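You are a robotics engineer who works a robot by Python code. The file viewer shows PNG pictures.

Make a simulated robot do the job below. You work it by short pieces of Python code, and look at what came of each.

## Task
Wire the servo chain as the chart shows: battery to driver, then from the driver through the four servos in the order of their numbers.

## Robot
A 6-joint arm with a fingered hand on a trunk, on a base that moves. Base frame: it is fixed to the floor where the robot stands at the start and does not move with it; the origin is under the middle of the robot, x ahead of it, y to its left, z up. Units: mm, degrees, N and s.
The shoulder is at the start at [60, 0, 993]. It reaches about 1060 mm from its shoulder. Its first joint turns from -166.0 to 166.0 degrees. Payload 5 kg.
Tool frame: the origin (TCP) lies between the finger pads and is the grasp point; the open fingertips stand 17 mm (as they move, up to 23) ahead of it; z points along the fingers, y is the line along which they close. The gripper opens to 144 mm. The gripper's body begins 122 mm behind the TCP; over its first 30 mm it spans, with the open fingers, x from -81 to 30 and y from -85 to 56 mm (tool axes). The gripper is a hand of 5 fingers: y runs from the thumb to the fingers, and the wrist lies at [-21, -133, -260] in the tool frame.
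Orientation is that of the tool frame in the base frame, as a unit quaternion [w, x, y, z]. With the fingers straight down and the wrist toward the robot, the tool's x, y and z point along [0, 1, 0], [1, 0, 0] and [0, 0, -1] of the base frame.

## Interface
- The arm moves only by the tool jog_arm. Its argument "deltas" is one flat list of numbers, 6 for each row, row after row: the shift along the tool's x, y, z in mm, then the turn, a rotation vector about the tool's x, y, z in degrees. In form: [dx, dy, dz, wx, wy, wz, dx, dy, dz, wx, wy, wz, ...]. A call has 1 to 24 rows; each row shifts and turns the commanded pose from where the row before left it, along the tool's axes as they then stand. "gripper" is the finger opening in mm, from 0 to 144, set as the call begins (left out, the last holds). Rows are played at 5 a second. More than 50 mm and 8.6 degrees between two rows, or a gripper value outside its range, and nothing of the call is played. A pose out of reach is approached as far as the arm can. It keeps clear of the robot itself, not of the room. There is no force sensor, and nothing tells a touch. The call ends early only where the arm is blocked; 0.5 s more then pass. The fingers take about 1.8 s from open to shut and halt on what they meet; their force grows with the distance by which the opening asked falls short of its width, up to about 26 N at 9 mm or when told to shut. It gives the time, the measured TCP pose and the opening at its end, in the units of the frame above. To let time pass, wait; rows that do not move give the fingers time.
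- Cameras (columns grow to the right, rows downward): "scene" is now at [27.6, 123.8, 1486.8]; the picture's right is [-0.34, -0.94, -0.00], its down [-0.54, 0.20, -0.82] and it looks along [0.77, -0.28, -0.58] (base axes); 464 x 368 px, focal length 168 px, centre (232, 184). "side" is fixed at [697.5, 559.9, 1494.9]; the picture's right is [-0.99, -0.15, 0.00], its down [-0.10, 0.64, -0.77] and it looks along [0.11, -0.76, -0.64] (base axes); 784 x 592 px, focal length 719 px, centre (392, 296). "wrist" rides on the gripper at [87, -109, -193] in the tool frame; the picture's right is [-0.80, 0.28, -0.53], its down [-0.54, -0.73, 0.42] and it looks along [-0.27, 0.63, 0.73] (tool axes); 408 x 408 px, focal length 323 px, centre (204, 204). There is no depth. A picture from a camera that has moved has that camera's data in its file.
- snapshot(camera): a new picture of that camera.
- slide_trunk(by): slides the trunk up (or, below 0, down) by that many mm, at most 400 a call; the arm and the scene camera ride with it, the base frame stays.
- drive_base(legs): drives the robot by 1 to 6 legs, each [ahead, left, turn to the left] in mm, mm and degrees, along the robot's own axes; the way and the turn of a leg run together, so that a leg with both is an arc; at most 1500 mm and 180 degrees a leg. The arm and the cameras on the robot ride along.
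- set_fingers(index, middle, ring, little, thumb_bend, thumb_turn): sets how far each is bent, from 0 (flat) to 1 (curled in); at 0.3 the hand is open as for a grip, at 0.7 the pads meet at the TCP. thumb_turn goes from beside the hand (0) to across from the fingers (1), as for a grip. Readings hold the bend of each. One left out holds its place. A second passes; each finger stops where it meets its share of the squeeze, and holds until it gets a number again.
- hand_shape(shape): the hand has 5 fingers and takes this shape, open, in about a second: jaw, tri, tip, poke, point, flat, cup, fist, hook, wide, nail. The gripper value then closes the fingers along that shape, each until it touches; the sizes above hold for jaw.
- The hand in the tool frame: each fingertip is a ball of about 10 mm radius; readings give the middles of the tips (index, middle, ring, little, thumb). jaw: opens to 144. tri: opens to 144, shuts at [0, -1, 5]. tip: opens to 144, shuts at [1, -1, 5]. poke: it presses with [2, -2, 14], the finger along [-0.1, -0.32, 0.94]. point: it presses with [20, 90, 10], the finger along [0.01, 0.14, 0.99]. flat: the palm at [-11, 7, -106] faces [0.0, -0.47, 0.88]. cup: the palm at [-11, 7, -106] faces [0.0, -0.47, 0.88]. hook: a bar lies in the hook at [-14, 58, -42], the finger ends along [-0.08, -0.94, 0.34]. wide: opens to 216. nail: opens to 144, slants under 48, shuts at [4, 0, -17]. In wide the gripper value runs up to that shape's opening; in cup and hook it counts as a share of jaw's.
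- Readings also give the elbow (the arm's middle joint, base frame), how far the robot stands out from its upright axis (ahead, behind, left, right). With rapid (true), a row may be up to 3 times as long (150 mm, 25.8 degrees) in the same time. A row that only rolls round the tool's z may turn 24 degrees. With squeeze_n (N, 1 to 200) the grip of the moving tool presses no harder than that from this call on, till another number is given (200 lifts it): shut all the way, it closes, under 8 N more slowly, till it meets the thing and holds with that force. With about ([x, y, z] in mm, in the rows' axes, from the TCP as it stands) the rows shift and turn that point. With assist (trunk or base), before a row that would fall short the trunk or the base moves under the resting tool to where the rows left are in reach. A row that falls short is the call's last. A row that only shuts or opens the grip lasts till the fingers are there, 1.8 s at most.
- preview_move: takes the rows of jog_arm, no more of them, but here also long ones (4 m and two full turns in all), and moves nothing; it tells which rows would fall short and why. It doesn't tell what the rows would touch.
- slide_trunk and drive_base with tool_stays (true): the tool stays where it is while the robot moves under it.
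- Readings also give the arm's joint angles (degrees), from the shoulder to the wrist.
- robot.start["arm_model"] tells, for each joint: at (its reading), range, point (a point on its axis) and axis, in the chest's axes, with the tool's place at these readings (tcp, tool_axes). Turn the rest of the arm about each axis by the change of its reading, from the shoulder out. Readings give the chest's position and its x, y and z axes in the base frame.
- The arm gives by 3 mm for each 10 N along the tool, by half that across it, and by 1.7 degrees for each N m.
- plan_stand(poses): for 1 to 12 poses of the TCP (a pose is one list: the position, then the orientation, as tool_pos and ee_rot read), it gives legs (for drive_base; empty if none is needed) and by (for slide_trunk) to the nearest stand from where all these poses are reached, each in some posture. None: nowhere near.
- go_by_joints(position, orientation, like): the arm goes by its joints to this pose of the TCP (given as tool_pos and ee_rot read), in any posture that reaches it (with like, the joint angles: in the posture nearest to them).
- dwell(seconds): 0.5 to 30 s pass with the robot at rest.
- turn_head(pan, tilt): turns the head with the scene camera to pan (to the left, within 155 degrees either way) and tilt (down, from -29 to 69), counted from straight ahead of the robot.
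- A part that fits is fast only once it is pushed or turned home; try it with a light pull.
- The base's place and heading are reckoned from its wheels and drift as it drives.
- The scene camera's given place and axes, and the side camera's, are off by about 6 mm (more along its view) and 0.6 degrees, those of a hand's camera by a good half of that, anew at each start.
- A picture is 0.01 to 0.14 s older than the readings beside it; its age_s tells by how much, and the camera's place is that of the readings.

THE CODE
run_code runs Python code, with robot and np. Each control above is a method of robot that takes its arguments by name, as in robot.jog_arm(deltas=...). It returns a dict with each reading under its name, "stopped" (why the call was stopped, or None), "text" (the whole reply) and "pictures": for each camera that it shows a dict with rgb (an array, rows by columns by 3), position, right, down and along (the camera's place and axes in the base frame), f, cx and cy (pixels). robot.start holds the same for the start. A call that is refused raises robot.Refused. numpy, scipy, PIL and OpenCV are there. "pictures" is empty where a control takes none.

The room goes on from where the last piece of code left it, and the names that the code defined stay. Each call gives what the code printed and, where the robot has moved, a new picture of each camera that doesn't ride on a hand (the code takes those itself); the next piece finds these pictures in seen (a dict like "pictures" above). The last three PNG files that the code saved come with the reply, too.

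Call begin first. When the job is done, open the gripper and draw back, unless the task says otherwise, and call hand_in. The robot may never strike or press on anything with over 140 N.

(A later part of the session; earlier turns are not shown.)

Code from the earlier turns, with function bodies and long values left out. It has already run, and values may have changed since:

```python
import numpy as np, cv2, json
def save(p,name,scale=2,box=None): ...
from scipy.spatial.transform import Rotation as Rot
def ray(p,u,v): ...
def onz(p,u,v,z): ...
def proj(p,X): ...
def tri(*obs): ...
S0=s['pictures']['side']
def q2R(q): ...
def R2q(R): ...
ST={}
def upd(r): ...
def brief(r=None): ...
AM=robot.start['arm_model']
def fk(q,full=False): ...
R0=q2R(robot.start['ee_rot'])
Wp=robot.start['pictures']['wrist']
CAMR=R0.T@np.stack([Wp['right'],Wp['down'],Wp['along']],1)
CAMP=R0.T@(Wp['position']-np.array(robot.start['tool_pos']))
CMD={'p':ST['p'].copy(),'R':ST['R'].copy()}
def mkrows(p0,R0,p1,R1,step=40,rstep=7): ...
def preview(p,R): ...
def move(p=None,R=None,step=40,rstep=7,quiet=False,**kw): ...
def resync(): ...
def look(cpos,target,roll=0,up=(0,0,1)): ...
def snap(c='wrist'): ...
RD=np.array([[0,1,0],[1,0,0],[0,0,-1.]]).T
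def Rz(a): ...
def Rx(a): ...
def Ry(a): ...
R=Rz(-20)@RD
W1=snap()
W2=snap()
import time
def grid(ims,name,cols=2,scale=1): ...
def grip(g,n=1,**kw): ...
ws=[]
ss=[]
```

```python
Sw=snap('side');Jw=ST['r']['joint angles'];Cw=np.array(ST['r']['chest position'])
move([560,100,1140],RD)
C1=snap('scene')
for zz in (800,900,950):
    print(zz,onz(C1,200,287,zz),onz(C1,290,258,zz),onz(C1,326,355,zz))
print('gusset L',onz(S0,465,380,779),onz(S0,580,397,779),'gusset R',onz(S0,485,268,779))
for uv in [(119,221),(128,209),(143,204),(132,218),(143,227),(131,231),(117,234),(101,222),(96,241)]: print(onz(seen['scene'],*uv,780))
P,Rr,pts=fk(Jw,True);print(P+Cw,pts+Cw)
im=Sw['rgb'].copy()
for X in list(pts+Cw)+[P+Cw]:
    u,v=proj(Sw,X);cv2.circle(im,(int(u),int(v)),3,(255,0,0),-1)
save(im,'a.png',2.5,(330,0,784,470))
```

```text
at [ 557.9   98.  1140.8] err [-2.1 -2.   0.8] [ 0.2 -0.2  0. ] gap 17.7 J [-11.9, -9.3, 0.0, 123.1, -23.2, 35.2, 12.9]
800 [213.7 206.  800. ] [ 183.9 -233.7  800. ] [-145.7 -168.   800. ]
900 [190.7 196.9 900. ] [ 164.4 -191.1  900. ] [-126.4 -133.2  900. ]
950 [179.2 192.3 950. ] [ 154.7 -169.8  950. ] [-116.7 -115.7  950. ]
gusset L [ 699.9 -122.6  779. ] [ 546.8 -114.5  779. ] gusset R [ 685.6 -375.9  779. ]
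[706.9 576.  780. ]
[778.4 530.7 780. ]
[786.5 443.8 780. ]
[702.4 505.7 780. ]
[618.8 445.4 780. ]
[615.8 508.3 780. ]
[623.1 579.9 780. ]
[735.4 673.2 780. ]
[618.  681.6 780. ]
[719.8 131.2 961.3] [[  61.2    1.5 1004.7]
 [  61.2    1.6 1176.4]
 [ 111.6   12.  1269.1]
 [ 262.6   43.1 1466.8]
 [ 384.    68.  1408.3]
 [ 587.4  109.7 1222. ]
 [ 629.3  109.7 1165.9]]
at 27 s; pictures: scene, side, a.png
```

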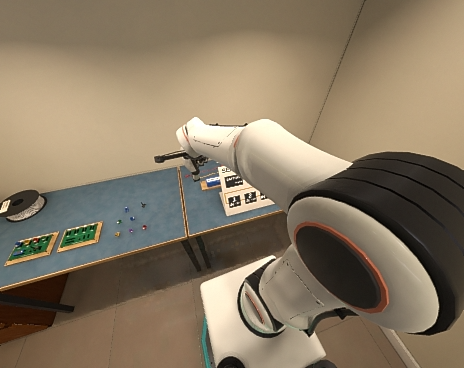

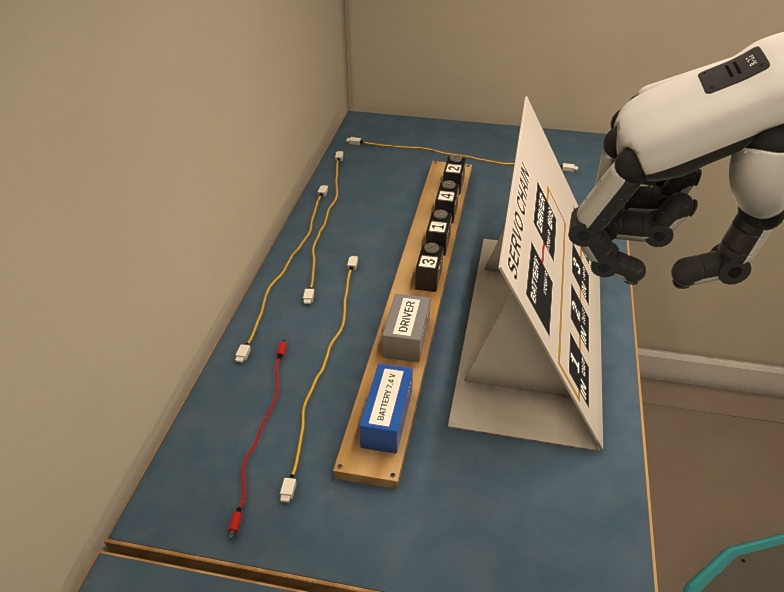

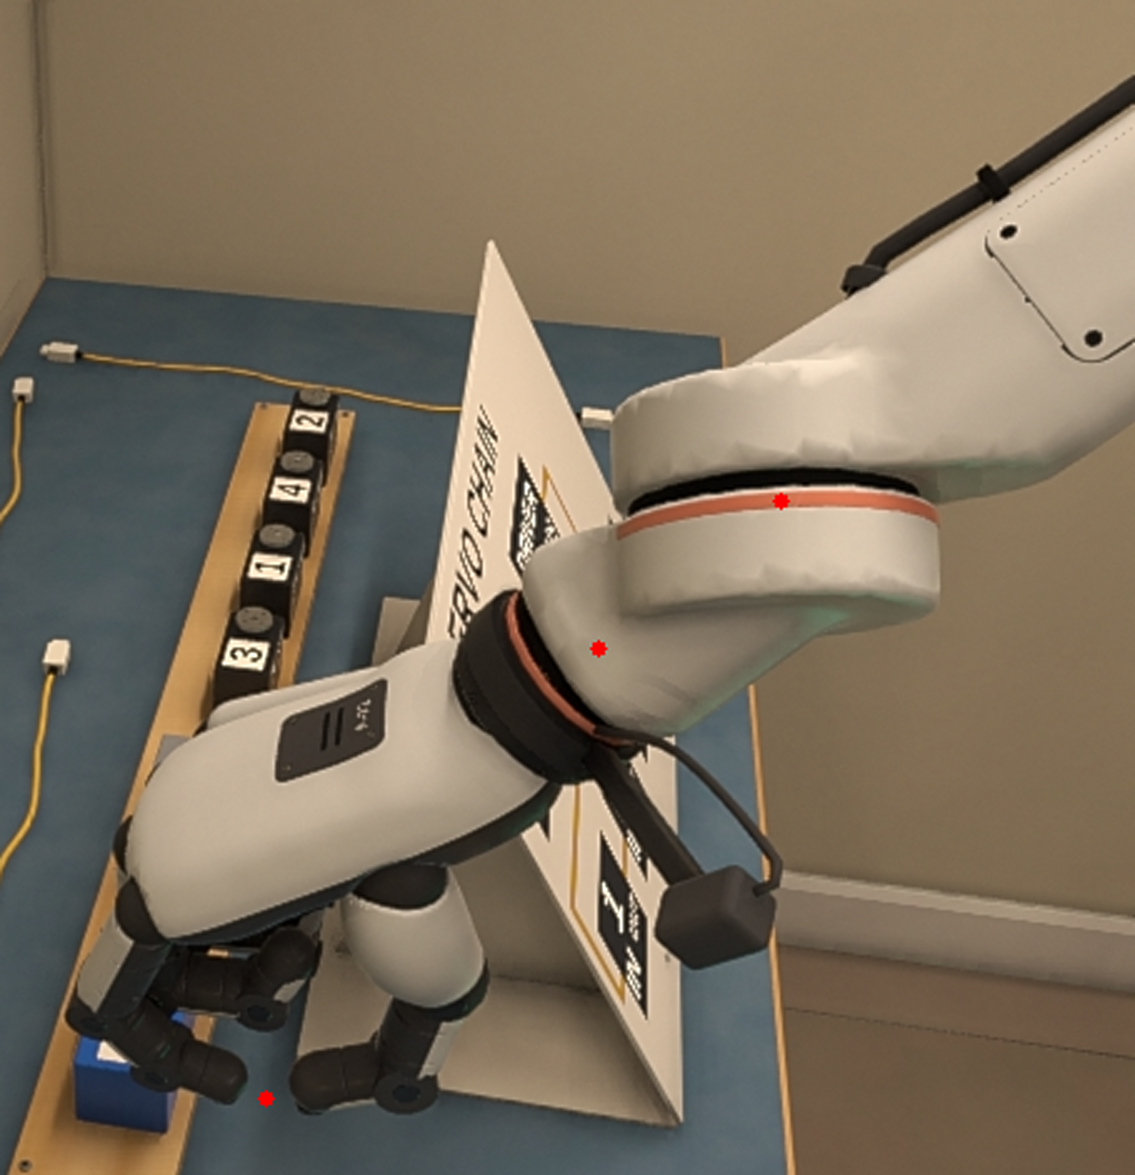

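```python
r=upd(robot.drive_base(legs=[[0,-270,0],[160,0,0]]));print(r['text']);resync()
```

```text
t: 29.8
tool_pos: [718.6, -173.6, 1141.6]
ee_rot: [-0.001, 0.708, 0.706, 0.0]
finger_gap: 17.7
shape: nail
bend: [0.73, 0.93, 0.95, 0.96, 0.5, 1.0]
fingertips: [[4.9, 19.6, -16.7], [-11.4, -6.7, -67.3], [-35.1, -9.3, -79.5], [-52.0, -12.6, -87.9], [2.7, -20.9, -17.6]]
joint angles: [-11.8, -9.1, 0.0, 122.9, -23.1, 35.5, 12.5]
elbow: [201.2, -271.6, 1530.6]
trunk travel left (down, up): [-585.0, 5.0]
robot x, y, heading: [159.9, -270.5, -0.1]
stands out: [639.0, 319.0, 319.0, 319.0]
chest position: [157.9, -267.9, 1175.8]
chest axes: [[1.0, -0.0043, -0.0007], [0.0043, 1.0, -0.0006], [0.0007, 0.0006, 1.0]]
head pan, tilt: [-20.0, 48.0]
at 30 s; pictures: scene, side
```

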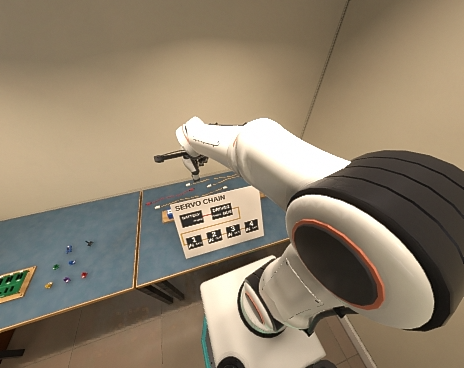

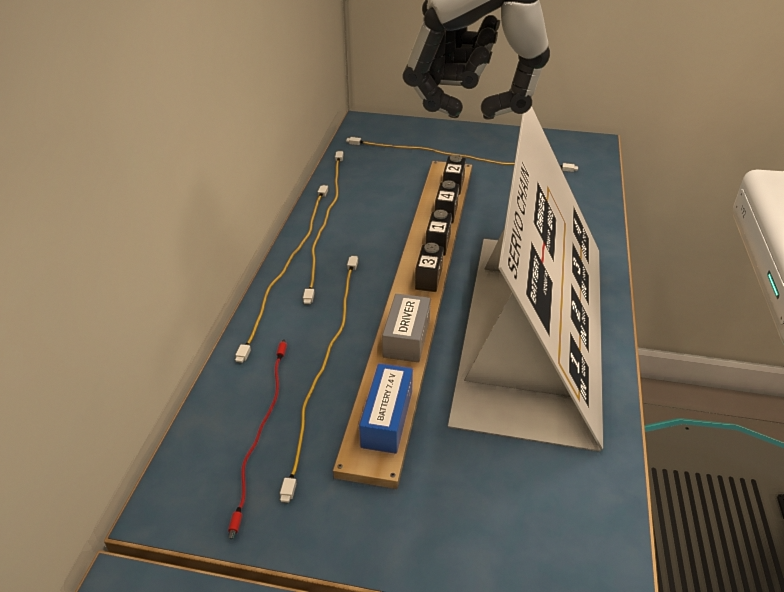

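```python
from scipy.spatial import cKDTree
from scipy.optimize import least_squares
HB=[(3,45,-105,16),(3,56,-80,14),(3,60,-55,14),(2,-62,-70,22),(0,-50,-100,26),(2,-58,-45,14),
    (-18,48,-80,14),(-18,45,-55,13),(-15,14,-46,12),(-12,-6,-67,11),(-42,46,-82,14),(-42,42,-60,13),(-38,10,-56,12),(-35,-10,-80,11),
    (-68,38,-90,14),(-68,32,-68,13),(-58,5,-65,12),(-52,-12,-88,11),
    (-21,-80,-190,38),(-21,-105,-223,40),(-21,-133,-260,56),(92,-118,-204,28),(50,-100,-200,20),(60,-125,-225,20)]
for x in (-54,-25,4):
    for y,z_ in ((28,-118),(0,-136),(-30,-155)): HB.append((x,y,z_,29))
for x in (-40,-5): HB.append((x,-58,-174,30))
def handspheres(shape='tip',gap=18):
    g=gap/2+10
    if shape=='nail': F=[(4,g,-17,10),(4,g+22,-28,12),(3,-g,-18,10),(3,-g-32,-22,13)]
    else: F=[(1,g,5,10),(1,g+17,-15,12),(1,g+28,-38,12),(0,-g,4,10),(0,-g-22,-18,13)]
    if shape=='tri': F+=[(12,g,5,10),(12,g+17,-15,12),(12,g+28,-38,12),(-13,g,5,10),(-14,g+17,-15,12),(-15,g+28,-38,12)]
    return np.array(HB+F,float)
def quad(a,b,c,d,h=6):
    a,b,c,d=map(lambda x:np.array(x,float),(a,b,c,d))
    n=int(max(np.linalg.norm(b-a),np.linalg.norm(c-d))/h)+2;m=int(max(np.linalg.norm(d-a),np.linalg.norm(c-b))/h)+2
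    s_,t_=np.meshgrid(np.linspace(0,1,n),np.linspace(0,1,m));s_=s_.reshape(-1,1);t_=t_.reshape(-1,1)
    return (a*(1-s_)+b*s_)*(1-t_)+(d*(1-s_)+c*s_)*t_
def build_chart(off=(0,0,0)):
    global CH,CHT
    CH=np.vstack([quad((522,-28,779),(500,-448,779),(652,-454,1042),(675,-33,1042)),
      quad((540,-114,779),(701,-122,779),(636,-119,985),(636,-119,985)),
      quad((526,-367,779),(687,-376,779),(622,-372,985),(622,-372,985))])+np.array(off)
    CHT=cKDTree(CH)
build_chart()
BX=np.array([np.cos(np.radians(-3)),np.sin(np.radians(-3)),0]);BY=np.array([-BX[1],BX[0],0])
DEV=quad((778,0,845),(745,-660,845),(790,-662,845),(825,-2,845));DEV=np.vstack([DEV,quad((778,0,845),(745,-660,845),(745,-660,790),(778,0,790))]);DEVT=cKDTree(DEV)
def chest():
    r=ST['r'];return np.array(r['chest position']),np.array(r['chest axes']).T
FREE=[0,1,3,4,5,6];LO=np.array(AM['range'])[:,0];HI=np.array(AM['range'])[:,1]
def ik(p,R,q0=None,dz=0):
    cp,cR=chest();cp=cp+[0,0,dz]
    q0=np.array(ST['r']['joint angles'] if q0 is None else q0,float)
    pl=cR.T@(np.array(p,float)-cp);Rl=cR.T@R
    def f(x):
        q=q0.copy();q[FREE]=x;P,RR=fk(q)
        return np.r_[P-pl,200*Rot.from_matrix(RR@Rl.T).as_rotvec()]
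    o=least_squares(f,np.clip(q0[FREE],LO[FREE]+.01,HI[FREE]-.01),bounds=(LO[FREE],HI[FREE]),max_nfev=40,xtol=1e-4)
    q=q0.copy();q[FREE]=o.x;return q,np.linalg.norm(o.fun)
def spheres(p,R,q=None,shape='tip',gap=18,dz=0):
    H=handspheres(shape,gap);S=np.c_[H[:,:3]@R.T+p,H[:,3]]
    if q is not None:
        cp,cR=chest();pts=fk(q,True)[2]@cR.T+cp+[0,0,dz]
        S=np.vstack([S]+[np.r_[pts[5]+(pts[3]-pts[5])*t,58] for t in np.linspace(.1,1,8)])
    return S
def clear(p,R,q=None,shape='tip',gap=18,dz=0):
    S=spheres(np.array(p,float),R,q,shape,gap,dz);c=S[:,:3];r=S[:,3]
    return dict(chart=round((CHT.query(c)[0]-r).min()),dev=round((DEVT.query(c)[0]-r).min()),table=round((c[:,2]-776-r).min()),
      wall=round((-(c-[1075,177,0])@BX-r).min()),rwall=round(((c-[1016,-910,0])@BY-r).min()))
im=Sw['rgb'].copy();im=cv2.resize(im,None,fx=2,fy=2)
S=spheres(np.array([719.1,130.2,958.4]),RD,None,'nail',17)
for x in S:
    u,v=proj(Sw,x[:3])*2;d=(x[:3]-Sw['position'])@Sw['along'];cv2.circle(im,(int(u),int(v)),int(2*719*x[3]/d),(255,0,0),1)
for X in CH[::7]:
    u,v=proj(Sw,X)*2;cv2.circle(im,(int(u),int(v)),1,(0,160,0),-1)
save(im,'a.png',1,(660,150,1568,950))
Wa=snap();save(Wa,'b.png',2)
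```

```text
at 30 s; pictures: a.png, b.png
```

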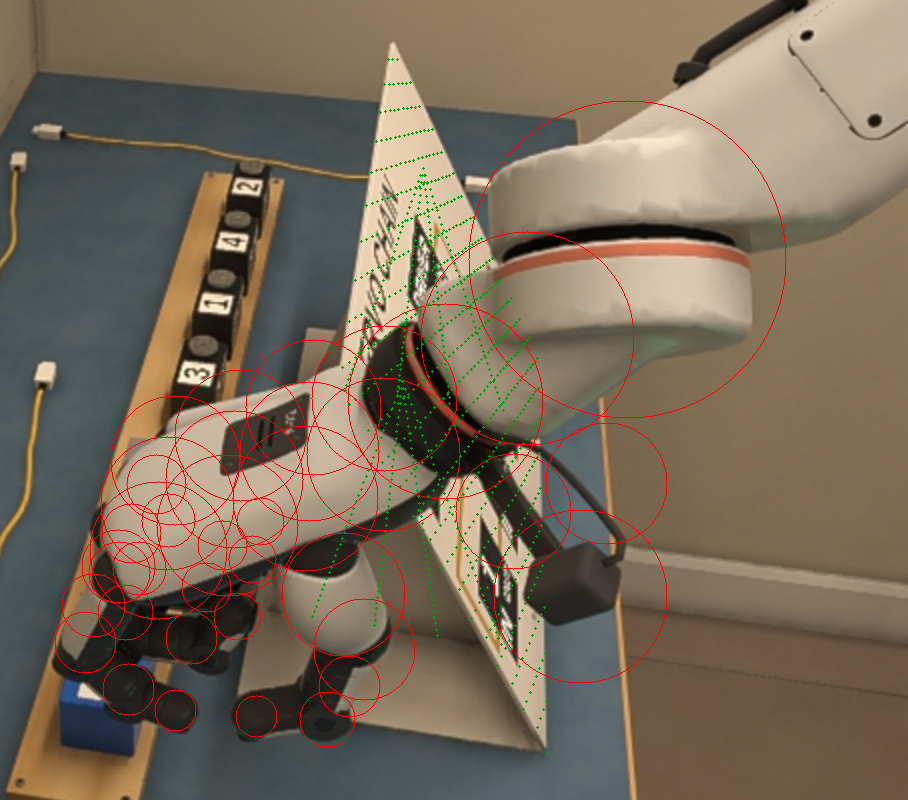

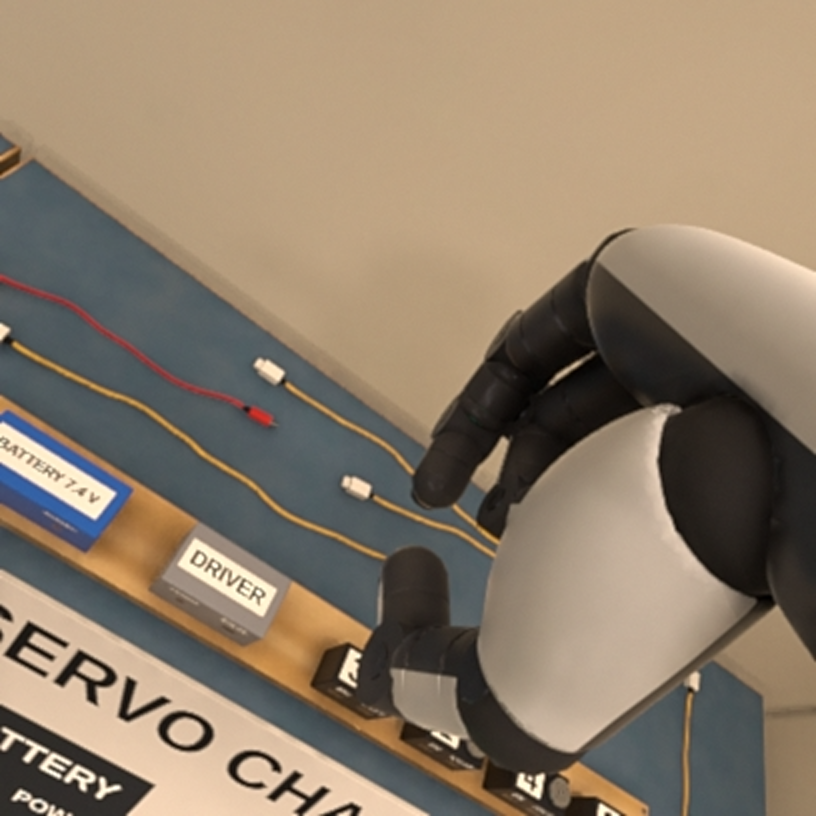

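```python
def pathcheck(p1,R1,p0=None,R0=None,q0=None,shape=None,gap=None,step=25,rstep=6):
    p0=CMD['p'] if p0 is None else np.array(p0,float);R0=CMD['R'] if R0 is None else R0;p1=np.array(p1,float)
    shape=shape or ST['r']['shape'];gap=ST['r']['finger_gap'] if gap is None else gap
    q=np.array(ST['r']['joint angles'] if q0 is None else q0,float)
    rv=Rot.from_matrix(R0.T@R1).as_rotvec()
    n=int(max(1,np.ceil(np.linalg.norm(p1-p0)/step),np.ceil(np.degrees(np.linalg.norm(rv))/rstep)))
    m={};jump=0;err=0;j6=999
    for i in range(1,n+1):
        p=p0+(p1-p0)*i/n;R=R0@Rot.from_rotvec(rv*i/n).as_matrix()
        q2,e=ik(p,R,q);jump=max(jump,np.abs(q2-q).max());q=q2;err=max(err,e);j6=min(j6,abs(q[5]))
        for k,v in clear(p,R,q,shape,gap).items(): m[k]=min(m.get(k,999),v)
    m.update(jump=round(jump),err=round(err,1),j6=round(j6));return m,q
def chain(poses,**kw):
    p0=R0=q=None;out=[]
    for p,R in poses:
        m,q=pathcheck(p,R,p0,R0,q,**kw);p0,R0=p,R;out.append((m,q))
    return out
def okm(m,cl=15,tab=None,dev=None):
    return m['chart']>=cl and m['wall']>=cl and m['rwall']>=cl and m['dev']>=(cl if dev is None else dev) and m['table']>=(cl if tab is None else tab) and m['err']<1 and m['jump']<40
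def safe(poses,cl=15,tab=None,dev=None,verbose=False,**kw):
    out=chain(poses)
    good=all(okm(m,cl,tab,dev) for m,q in out)
    if verbose or not good:
        for m,q in out: print(m,q)
    if not good: print('NOT MOVED');return False
    for i,(p,R) in enumerate(poses):
        if not move(p,R,quiet=i<len(poses)-1,**kw): return False
    return True
def lookpx(cpos,target,px,roll):
    a=np.array(target,float)-cpos;a/=np.linalg.norm(a)
    d=np.array([(px[0]-204)/323.3,(px[1]-204)/323.3,1]);d=CAMR@d;d/=np.linalg.norm(d)
    R=Rot.from_rotvec(a*np.radians(roll)).as_matrix()@Rot.align_vectors([a,[0,0,-1.]],[d,[0,0,1.]],weights=[1000,1])[0].as_matrix()
    return cpos-R@CAMP,R
def findview(T,N=3000,seed=0,cl=22,nrm=-BX,box=((560,780),(-260,260),(850,1150)),top=3):
    rg=np.random.default_rng(seed);T=np.array(T,float);res=[]
    for i in range(N):
        c=np.array([rg.uniform(*box[0]),T[1]+rg.uniform(*box[1]),rg.uniform(*box[2])])
        d=c-T;L=np.linalg.norm(d);sc=(d@nrm)/L/L**1.5
        if sc<=0 or CHT.query(c)[0]<40: continue
        if CHT.query(T+np.linspace(0,1,40)[:,None]*d)[0].min()<12: continue
        res.append((sc,c))
    res.sort(key=lambda x:-x[0]);out=[]
    for sc,c in res:
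        for k in range(25):
            px=[(rg.uniform(60,140),rg.uniform(60,340)),(rg.uniform(60,340),rg.uniform(45,70))][k%2]
            p,R=lookpx(c,T,px,rg.uniform(-180,180))
            if R[2,2]>0.1: continue
            if min(clear(p,R,None,'nail').values())<cl: continue
            q,e=ik(p,R,[0,20,0,100,0,60,0])
            if e>1 or min(clear(p,R,q,'nail').values())<cl: continue
            out.append((p,R,q,c,px));print('cam',c,'dist',round(np.linalg.norm(c-T)),'cos',round((c-T)@nrm/np.linalg.norm(c-T),2),'px',np.round(px),'p',p,'q',q);break
        if len(out)>=top: break
    return out
t0=time.time()
VW={}
for n,T in dict(bat=(778,-85,808),drv=(772,-210,808),s3=(766,-340,808),s1=(762,-430,808),s4=(757,-520,808),s2=(752,-615,808)).items():
    print(n);VW[n]=findview(T,top=2)
print(time.time()-t0)
```

```text
bat
cam [656.8  -3.7 854. ] dist 153 cos 0.82 px [74. 55.] p [ 800.7 -173.7  937.6] q [ -39.    59.7    0.    96.  -128.1  103.4   28.8]
cam [677.2   9.  896.2] dist 164 cos 0.65 px [84. 58.] p [ 812.2 -185.4  920.2] q [ -35.3   57.3    0.    89.1 -108.3   89.2   16.4]
drv
cam [ 711.5 -180.3  945.7] dist 153 cos 0.4 px [81. 49.] p [ 885.8 -312.1  851.8] q [-13.   49.8   0.   95.5 -94.   38.7   2.4]
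cam [ 697.7 -183.1  966.7] dist 177 cos 0.43 px [ 94. 150.] p [ 869.7 -269.5  826.9] q [-10.2  46.    0.   98.7 -69.9  19.6  -9.7]
s3
cam [ 698.1 -302.4  956.6] dist 168 cos 0.42 px [103.  57.] p [ 855.2 -451.6  858.5] q [  0.3  46.4   0.  100.5 -98.7  33.5   4.4]
cam [ 707.2 -293.9  951.3] dist 162 cos 0.38 px [70. 60.] p [ 875.8 -436.6  863.1] q [  -1.7   47.7    0.    99.1 -103.6   35.2    5.2]
s1
cam [ 673.5 -514.3  862.8] dist 134 cos 0.63 px [ 74. 156.] p [ 886.2 -407.8  862.6] q [ 32.6  56.9   0.   96.8 -61.2 -80.8 -14.2]
cam [ 673.2 -509.1  875.5] dist 137 cos 0.62 px [ 64. 117.] p [ 899.3 -436.7  861.1] q [ 31.7  54.5   0.   99.  -57.3 -71.7 -16.6]
s4
cam [ 692.4 -581.7  852.7] dist 100 cos 0.61 px [64. 59.] p [ 917.6 -509.4  878.1] q [ 37.1  59.9   0.   91.9 -53.1 -79.2 -27.1]
cam [ 676.1 -568.9  867.7] dist 112 cos 0.7 px [84. 84.] p [ 910.8 -530.9  861.1] q [ 34.5  55.2   0.   98.3 -49.7 -63.8 -38. ]
s2
cam [ 704.7 -559.2  859.5] dist 89 cos 0.56 px [65. 74.] p [ 736.2 -791.9  821.5] q [  32.2   57.3    0.    95.6 -145.6   49.8   80.8]
cam [ 649.7 -611.7  874.9] dist 122 cos 0.84 px [84. 47.] p [ 853.8 -733.7  867.2] q [ 38.8  54.2   0.   98.8 -13.1 -49.8 -54.2]
17.12536382675171
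at 30 s; pictures: none, as the robot has not moved
```

```python
PICS={}
def shot(n):
    P=snap();P['tp']=ST['p'].copy();P['tR']=np.stack([P['right'],P['down'],P['along']],1)@CAMR.T;P['J']=ST['r']['joint angles'];PICS[n]=P;return P
shot('h0')
def RT(yaw=0,tx=0,ty=0):
    # tool down, yawed about vertical, then tilted about tool x and y
    return Rz(yaw)@RD@Rx(tx)@Ry(ty)
for n,(p,R) in dict(h1=([700,-150,1120],RT(0,20)),h2=([700,-420,1120],RT(0,20)),h3=([700,-640,1120],RT(-10,20))).items():
    if safe([(np.array(p,float),R)],cl=40): shot(n)
ims=[]
for n in ('h0','h1','h2','h3'):
    if n not in PICS: continue
    P=PICS[n];im=cv2.resize(P['rgb'],None,fx=2,fy=2,interpolation=cv2.INTER_CUBIC)
    for X in [(675,-33,1041),(650,-453,1041),(844,58,791),(767,60,791),(805,-687,791),(727,-691,791),(940,137,781),(961,-142,781),(892,83,781),(902,-357,781),(1015,-126,781),(998,-567,781),(952,-262,781),(995,-698,781),(977,-765,781),(539,-723,781)]:
        u,v=proj(P,X)*2;cv2.circle(im,(int(u),int(v)),4,(0,255,0),1)
    ims.append(im)
grid(ims,'a.png',2,1)
```

```text
at [ 700.2 -150.3 1119. ] err [ 0.2 -0.3 -1. ] [-0.4 -0.1 -0.2] gap 17.7 J [-12.9, 3.3, 0.0, 108.6, -21.3, 60.3, -0.9]
at [ 698.8 -419.3 1118.9] err [-1.2  0.7 -1.1] [-0.2  0.  -0.1] gap 17.7 J [20.7, 6.5, 0.0, 104.8, -9.3, 61.8, -41.2]
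at [ 697.9 -638.8 1120.1] err [-2.1  1.2  0.1] [-0.1  0.  -0.1] gap 17.7 J [40.8, 23.5, 0.0, 82.1, -9.5, 70.4, -54.3]
at 36 s; pictures: scene, side, a.png
```

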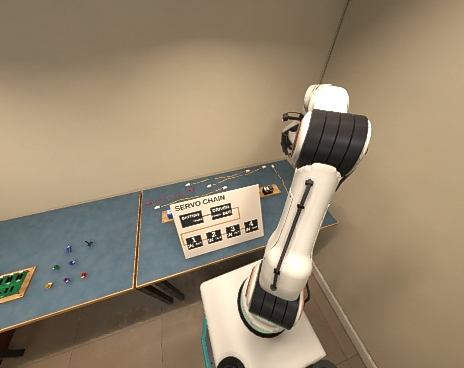

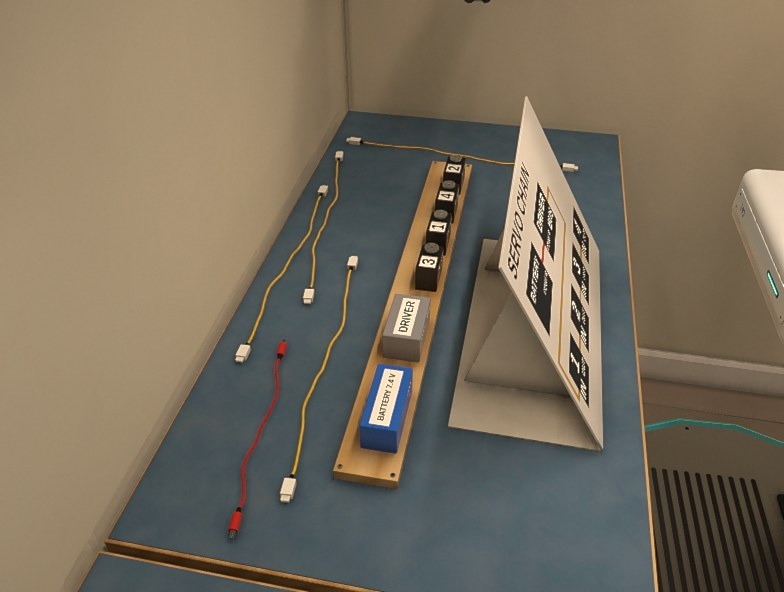

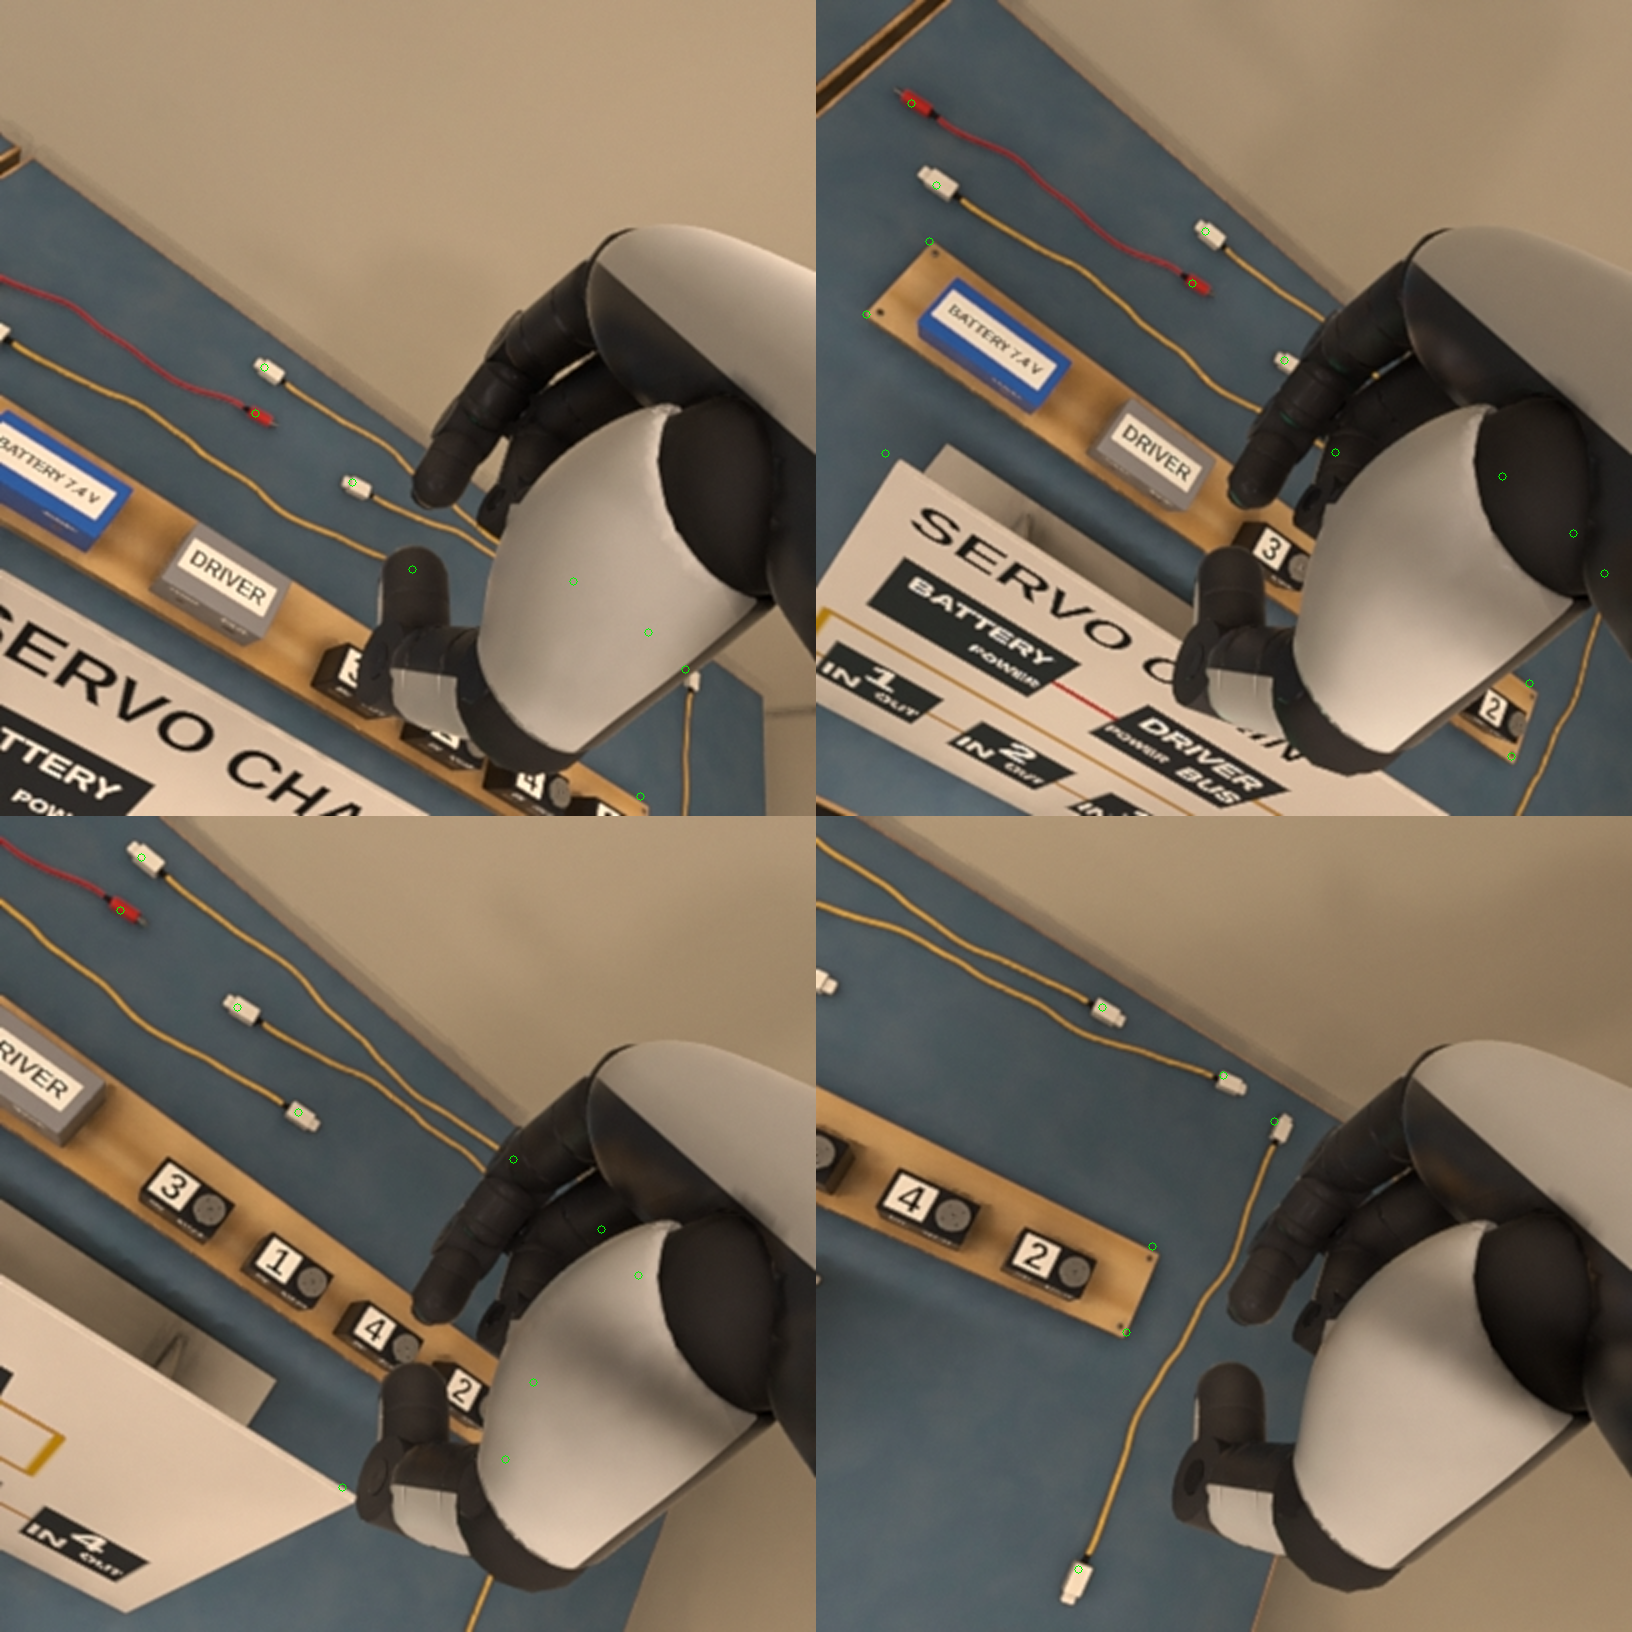

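```python
build_chart((0,-7,0))
def bestroll(c,T,pxs=((100,120),(110,200),(150,70),(90,70),(100,280)),qref=None,cl=20,j6min=25):
    best=None;qref=np.array(ST['r']['joint angles'] if qref is None else qref)
    for px in pxs:
        for roll in range(-90,91,15):
            p,R=lookpx(np.array(c,float),T,px,roll)
            if min(clear(p,R,None,'nail').values())<cl: continue
            q,e=ik(p,R,qref)
            m=min(clear(p,R,q,'nail').values())
            if e>1 or m<cl or q[5]<j6min: continue
            sc=min(m,40)-0.1*np.abs(q-qref).max()
            if best is None or sc>best[0]: best=(sc,p,R,q,px,roll,m)
    if best: print('view',c,'p',best[1],'q',best[3],best[4:]);return best[1],best[2]
    print('none',c)
v=bestroll((630,-580,930),(752,-610,808))
if safe([(np.array([760,-680,1050.]),v[1]),v],cl=20,verbose=True):
    save(shot('s2a'),'a.png',3)
```

```text
none (630, -580, 930)
Traceback (most recent call last):
  File "code13", line 16, in <module>
    if safe([(np.array([760,-680,1050.]),v[1]),v],cl=20,verbose=True):
                                         ~^^^
TypeError: 'NoneType' object is not subscriptable
at 36 s; pictures: none, as the robot has not moved
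```

```python
for c in [(630,-640,940),(650,-600,960),(620,-660,900),(640,-560,1000)]:
    bestroll(c,(752,-610,808),j6min=10)
for roll in (-60,-30,0,30,60):
    p,R=lookpx(np.array((630,-580,930.)),(752,-610,808),(100,120),roll);q,e=ik(p,R);print(roll,p,q,round(e,1),clear(p,R,q,'nail'))
```

```text
view (630, -640, 940) p [ 815.6 -717.6  813. ] q [  44.6   55.7    0.    84.    70.4   35.6 -169.9] ((100, 120), -45, 39)
view (650, -600, 960) p [ 801.8 -723.3  824.6] q [  38.6   51.     0.    88.8   64.4   14.2 -150.2] ((100, 120), -60, 38)
none (620, -660, 900)
view (640, -560, 1000) p [ 654.4 -725.9  830.1] q [ 42.2  41.7   0.  102.2 -44.8  11.    5. ] ((90, 70), -30, 53)
-60 [ 786.2 -729.6  831. ] [ 40.1  48.4   0.   99.6 -31.2 -22.2 -29.2] 0.0 {'chart': 88, 'dev': 33, 'table': 53, 'wall': 182, 'rwall': 152}
-30 [ 740.6 -734.1  786.6] [  45.6   51.7    0.    96.4  115.8   19.4 -172. ] 6.9 {'chart': 87, 'dev': 30, 'table': 15, 'wall': 215, 'rwall': 110}
0 [ 703.4 -706.7  742.6] [  49.2   54.7    0.    99.5  117.7   22.9 -150.6] 0.0 {'chart': 88, 'dev': 30, 'table': -27, 'wall': 257, 'rwall': 96}
30 [ 684.5 -654.7  710.8] [  51.1   57.6    0.   103.2  115.5   27.5 -124.7] 0.0 {'chart': 90, 'dev': 48, 'table': -59, 'wall': 296, 'rwall': 116}
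60 [ 688.9 -592.   699.9] [  50.1   59.8    0.   108.3  117.7   34.  -102.2] 0.0 {'chart': 93, 'dev': 63, 'table': -87, 'wall': 322, 'rwall': 174}
at 36 s; pictures: none, as the robot has not moved
```

```python
def findview2(T,N=4000,seed=0,cl=24,nrm=-BX,box=((560,780),(-260,260),(850,1150)),top=2,dmin=130):
    rg=np.random.default_rng(seed);T=np.array(T,float);res=[]
    for i in range(N):
        c=np.array([rg.uniform(*box[0]),T[1]+rg.uniform(*box[1]),rg.uniform(*box[2])])
        d=c-T;L=np.linalg.norm(d);sc=(d@nrm)/L/L
        if sc<=0 or L<dmin or CHT.query(c)[0]<45: continue
        if CHT.query(T+np.linspace(0,1,40)[:,None]*d)[0].min()<15: continue
        res.append((sc,c))
    res.sort(key=lambda x:-x[0]);out=[]
    for sc,c in res[:400]:
        for k in range(30):
            px=[(rg.uniform(85,130),rg.uniform(85,320)),(rg.uniform(85,240),rg.uniform(70,90))][k%2]
            p,R=lookpx(c,T,px,rg.uniform(-120,120))
            if R[2,2]>0.0: continue
            if min(clear(p,R,None,'nail').values())<cl: continue
            q,e=ik(p,R,[0,40,0,95,-60,60,0])
            if e>1 or q[5]<28 or abs(q[4])>145 or abs(q[6])>145 or min(clear(p,R,q,'nail').values())<cl: continue
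            out.append((p,R,q,c,px));print('cam',c,'dist',round(np.linalg.norm(c-T)),'cos',round((c-T)@nrm/np.linalg.norm(c-T),2),'px',np.round(px),'p',p,'q',q);break
        if len(out)>=top: break
    return out
TG=dict(bat=(778,-90,808),drv=(772,-215,808),s3=(766,-345,808),s1=(762,-435,808),s4=(757,-525,808),s2=(752,-618,808))
for n,T in TG.items():
    print(n);VW[n]=findview2(T)
```

```text
bat
cam [649.4  12.6 856.9] dist 172 cos 0.78 px [134.  76.] p [ 765.7 -189.4  904.4] q [ -38.8   58.6    0.    95.3 -113.6   98.    32.4]
cam [672.6  12.1 874.6] dist 161 cos 0.69 px [116.  73.] p [ 785.5 -194.7  907.4] q [ -36.2   59.     0.    89.8 -108.5   94.8   22.7]
drv
cam [602.7  16.4 898.8] dist 301 cos 0.6 px [121. 173.] p [ 751.4 -168.3  917.8] q [ -40.8   55.4    0.    95.5 -104.2   91.3    7.5]
cam [649.3   1.  882.4] dist 259 cos 0.52 px [110. 179.] p [ 763.6 -206.1  907.3] q [ -36.1   56.6    0.    93.8 -105.6   92.8   20.5]
s3
cam [ 693.6 -236.3  962.5] dist 202 cos 0.39 px [114.  88.] p [ 778.7 -447.8  894.5] q [ -5.3  44.1   0.  102.7 -93.   57.6  12. ]
cam [ 691.3 -216.9  958.2] dist 211 cos 0.39 px [104. 139.] p [ 794.3 -419.6  888.2] q [ -7.6  43.9   0.  103.6 -95.2  54.5  15.9]
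s1
cam [ 690.9 -362.3  958.9] dist 182 cos 0.41 px [ 96. 101.] p [ 825.1 -536.4  868.1] q [   7.7   45.     0.   101.9 -102.5   34.7   11.1]
cam [ 561.1 -504.9 1027.9] dist 306 cos 0.64 px [ 99. 191.] p [ 654.3 -499.7  809. ] q [  52.2   44.     0.   121.7   87.6   47.7 -110.6]
s4
s2
cam [ 700.3 -536.9  898. ] dist 132 cos 0.42 px [ 94. 112.] p [ 723.7 -760.4  819.9] q [  31.1   52.7    0.    96.4 -124.1   37.1   64.9]
cam [ 690.9 -526.   911.5] dist 151 cos 0.43 px [ 97. 108.] p [ 690.8 -741.7  811.4] q [  32.8   49.2    0.   102.6 -124.8   35.5   80.3]
at 36 s; pictures: none, as the robot has not moved
```

```python
p,R=VW['s2'][0][:2]
if safe([(p+[30,0,230],R),(p+[0,0,15],R)],cl=20,verbose=True):
    save(shot('s2a'),'a.png',3)
```

```text
{'chart': 105, 'dev': 219, 'table': 269, 'wall': 179, 'rwall': 115, 'jump': 14, 'err': np.float64(0.0), 'j6': 36} [ 29.6  31.    0.   93.8 -82.   36.6  17.8]
{'chart': 31, 'dev': 37, 'table': 54, 'wall': 182, 'rwall': 113, 'jump': 6, 'err': np.float64(0.0), 'j6': 34} [  31.1   50.8    0.    97.2 -122.3   36.6   63.1]
at [ 721.5 -760.6  834.3] err [-2.2 -0.2 -0.6] [-0.1  0.   0. ] gap 17.7 J [31.2, 50.5, 0.0, 97.7, -122.8, 36.8, 63.6]
at 39 s; pictures: scene, side, a.png
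```

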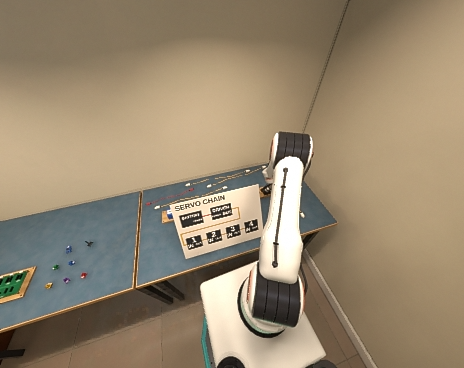

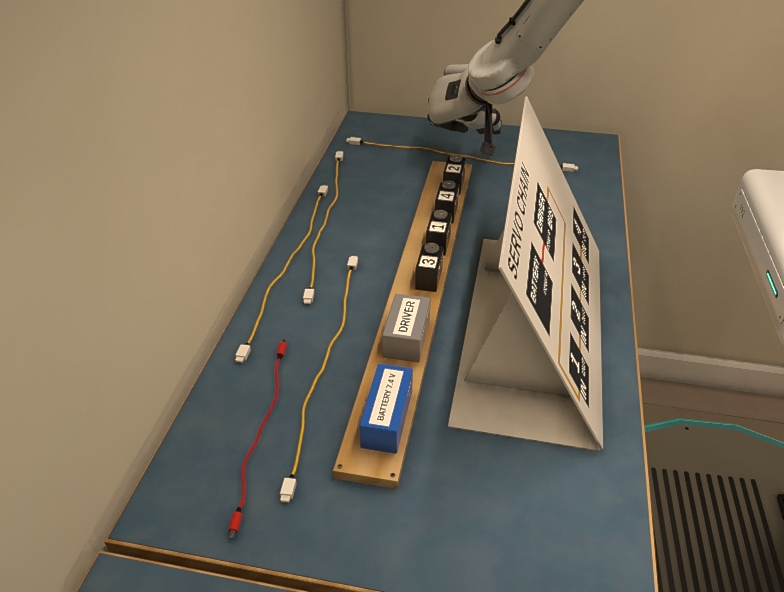

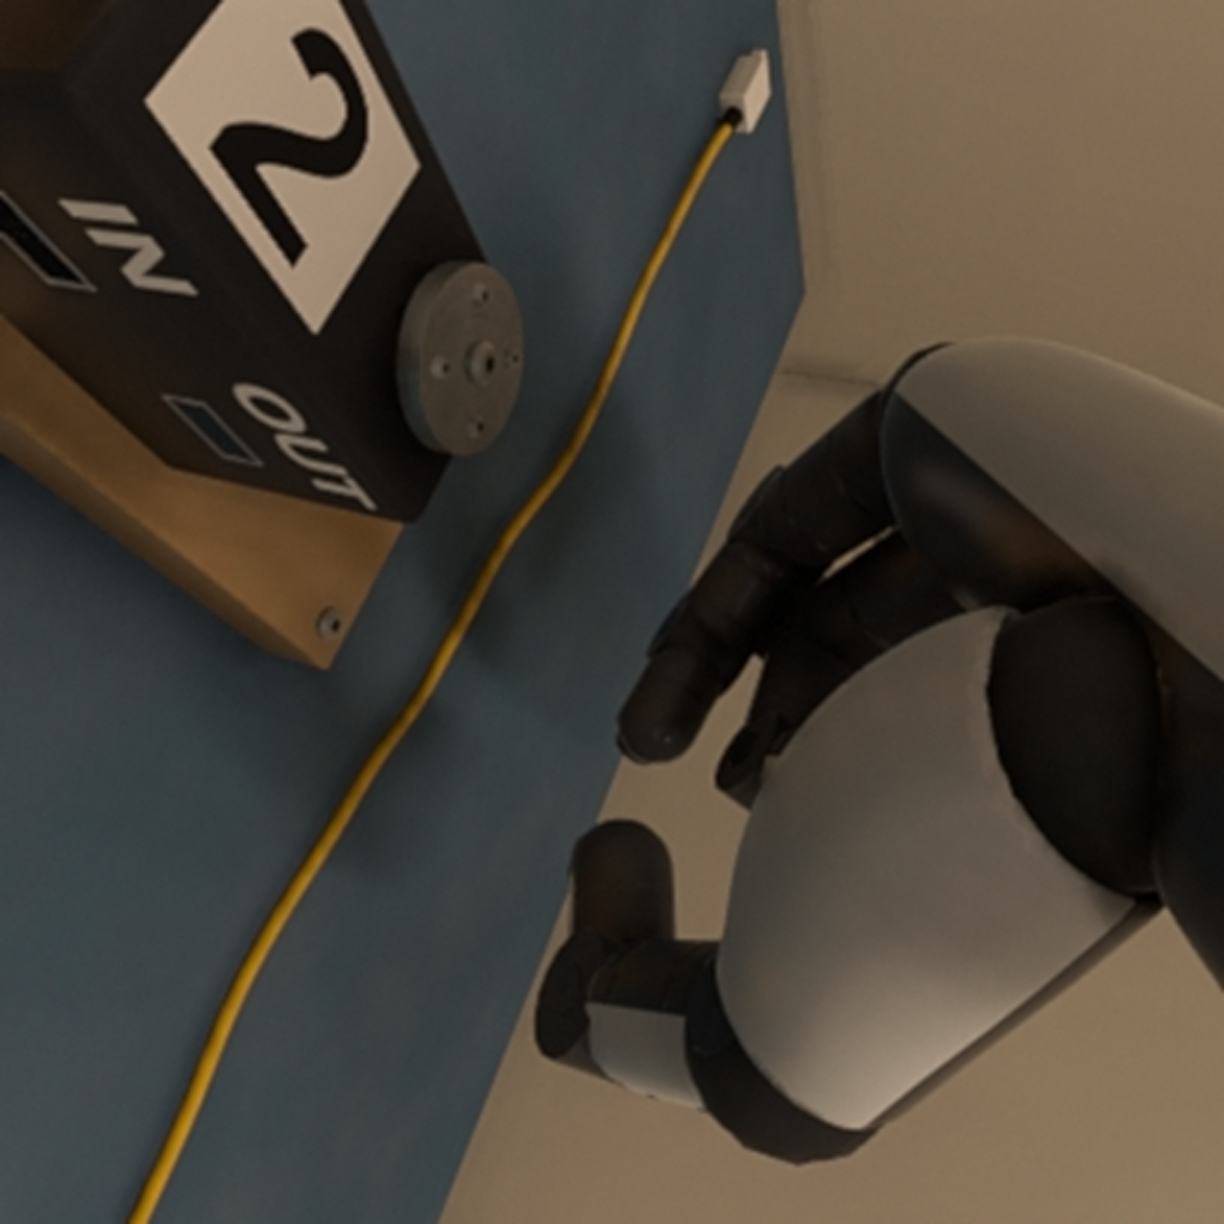

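```python
p,R=VW['s2'][0][:2]
for n,d in dict(s2b=(-10,40,45),s2c=(-45,-5,25),s4a=(0,125,70)).items():
    if safe([(p+d,R)],cl=15): shot(n)
grid([PICS[n] for n in ('s2b','s2c','s4a') if n in PICS],'a.png',3,1.5)
```

```text
{'chart': 11, 'dev': 43, 'table': 64, 'wall': 213, 'rwall': 126, 'jump': 2, 'err': np.float64(0.0), 'j6': 37} [  28.    44.1    0.   104.6 -120.4   38.8   62.7]
NOT MOVED
at [ 676.3 -765.7  844.1] err [-2.4 -0.3 -0.8] [ 0.1 -0.3  0.2] gap 17.7 J [34.4, 45.8, 0.0, 105.8, -132.0, 36.8, 71.1]
{'chart': -10, 'dev': 29, 'table': 72, 'wall': 216, 'rwall': 128, 'jump': 4, 'err': np.float64(0.0), 'j6': 38} [  18.7   38.5    0.   110.5 -112.4   44.2   59.3]
NOT MOVED
at 40 s; pictures: scene, side, a.png
```

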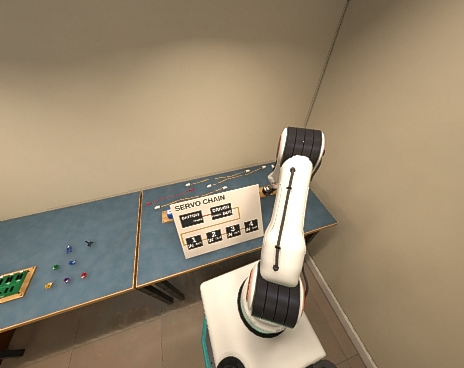

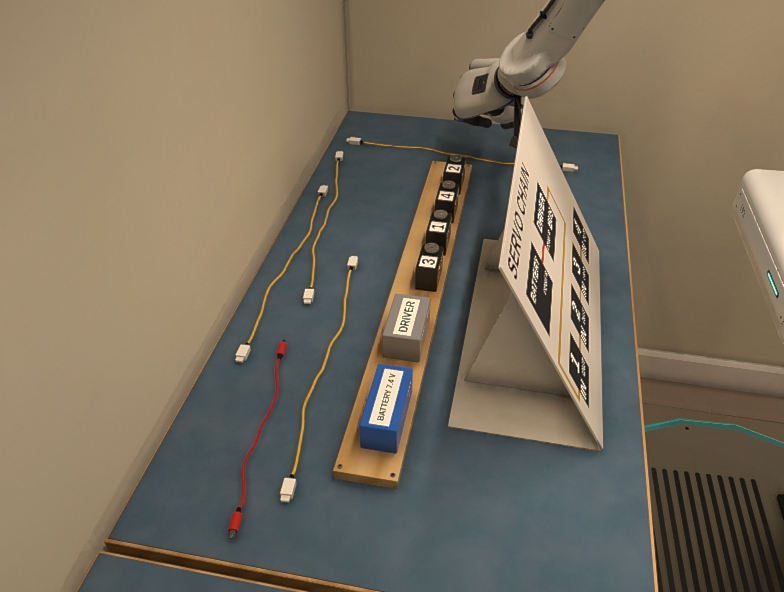

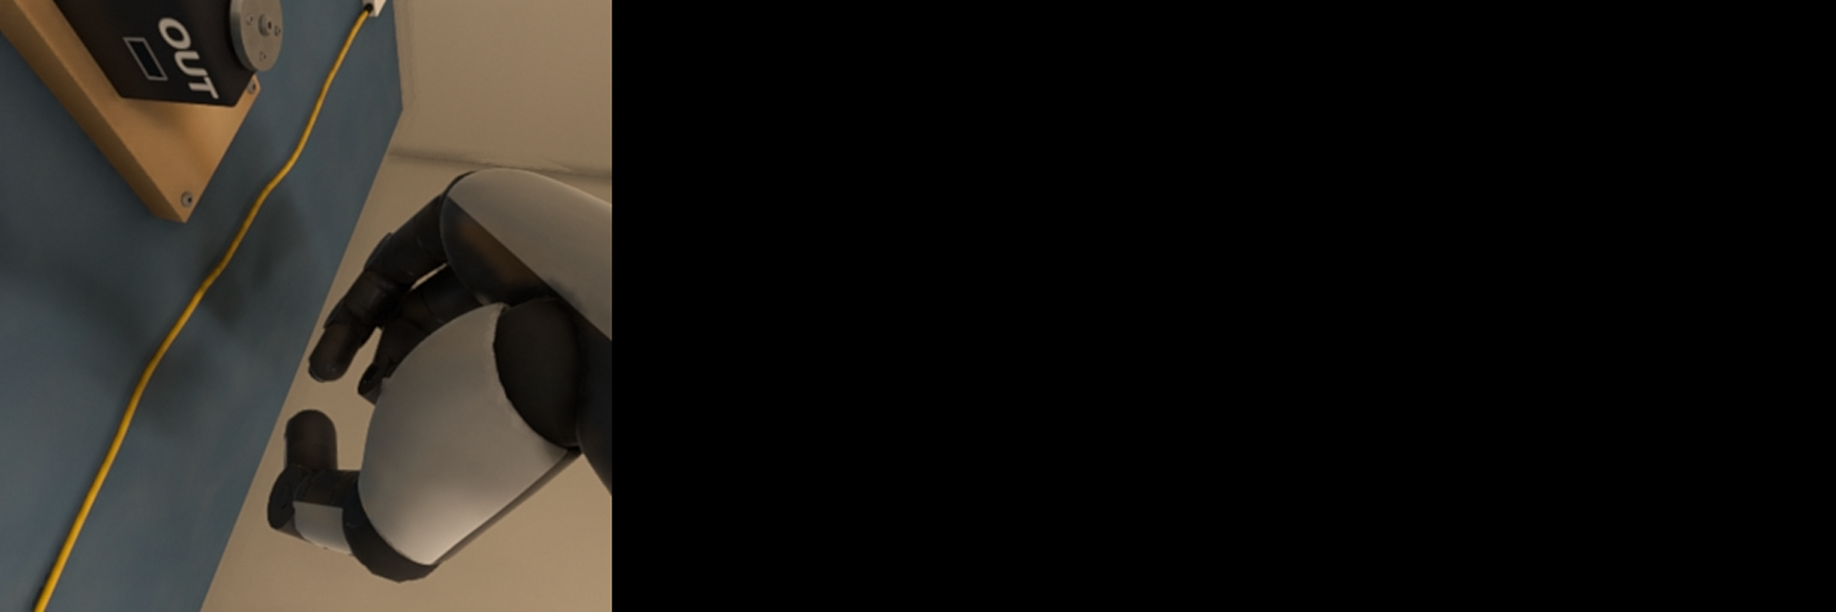

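```python
A,B=PICS['s2a'],PICS['s2c']
def px(u,v,s): return ((u+.5)/s,(v+.5)/s)
for n,a,b in [('OUT bl',(163,396),(123,38)),('OUT tl',(204,400),(143,38)),('OUT tr',(262,465),(167,80)),('OUT br',(224,461),(147,79)),('servo br',(168,464),(123,96)),('servo tr',(412,523),(233,106)),('board',(326,668),(184,223)),('screw',(331,623),(187,199)),('horn',(484,362),(266,24))]:
    print(n,tri((A,*px(*a,3)),(B,*px(*b,1.5))))
def onplane(p,u,v,X0,n):
    o,d=ray(p,u,v);return o+d*((np.array(X0)-o)@n)/(d@n)
X0=tri((A,*px(412,523,3)),(B,*px(233,106,1.5)))[0]
for n,a in [('IN tr',(97,291)),('IN br',(55,283)),('OUT tr',(262,465)),('OUT br',(224,461)),('OUT bl',(163,396)),('top left',(70,92))]: print(n,onplane(A,*px(*a,3),X0,BX))
for a in [(146,101),(315,334),(421,166)]: print('label',onz(A,*px(*a,3),X0[2]))
```

```text
OUT bl (array([ 736.2, -611.7,  815.9]), [0.4, 0.4])
OUT tl (array([ 736.9, -612.1,  821.9]), [0.3, 0.3])
OUT tr (array([ 735.6, -624.4,  822.3]), [0.2, 0.2])
OUT br (array([ 734.8, -623.7,  816.4]), [0.5, 0.5])
servo br (array([ 735.8, -631.9,  799.4]), [0.2, 0.2])
servo tr (array([ 735.7, -632.5,  840.8]), [0.4, 0.4])
board (array([ 724.2, -688.2,  796. ]), [0.5, 0.5])
screw (array([ 731.2, -680.8,  798.2]), [0.5, 0.5])
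horn (array([ 753.2, -620.7,  848.7]), [0.5, 0.5])
IN tr [ 737.7 -594.6  822.3]
IN br [ 737.7 -594.3  816.5]
OUT tr [ 736.1 -625.5  821.4]
OUT br [ 736.  -626.8  813.8]
OUT bl [ 736.8 -612.9  815.1]
top left [ 738.9 -571.8  842.5]
label [ 744.6 -577.6  840.8]
label [ 742.9 -604.3  840.8]
label [ 767.9 -606.2  840.8]
at 40 s; pictures: none, as the robot has not moved
```

```python
T=np.array([539,-729,785.])
move(CMD['p']+[0,0,120],quiet=True)
for n,c in dict(pa=(520,-650,930),pb=(470,-690,900),pc=(600,-640,930)).items():
    v=bestroll(c,T,pxs=((100,120),(110,200),(150,70),(90,90),(100,280)),cl=20,j6min=15)
    if v and safe([v],cl=15): shot(n)
ims=[]
for n in ('pa','pb','pc'):
    if n in PICS:
        u,v=proj(PICS[n],T).astype(int);print(n,u,v);ims.append(PICS[n]['rgb'][max(0,v-70):v+70,max(0,u-70):u+70])
if ims: grid(ims,'a.png',3,4)
```

```text
none (520, -650, 930)
none (470, -690, 900)
view (600, -640, 930) p [ 405.9 -731.5  827.4] q [ 47.3  46.6   0.  102.9 -76.2  62.8  46.7] ((90, 90), -75, 42)
at [ 403.8 -731.1  825.9] err [-2.1  0.4 -1.5] [ 0.  -0.   0.1] gap 17.7 J [47.3, 46.2, 0.0, 103.8, -76.5, 62.4, 47.4]
pc 92 84
at 44 s; pictures: scene, side, a.png
```

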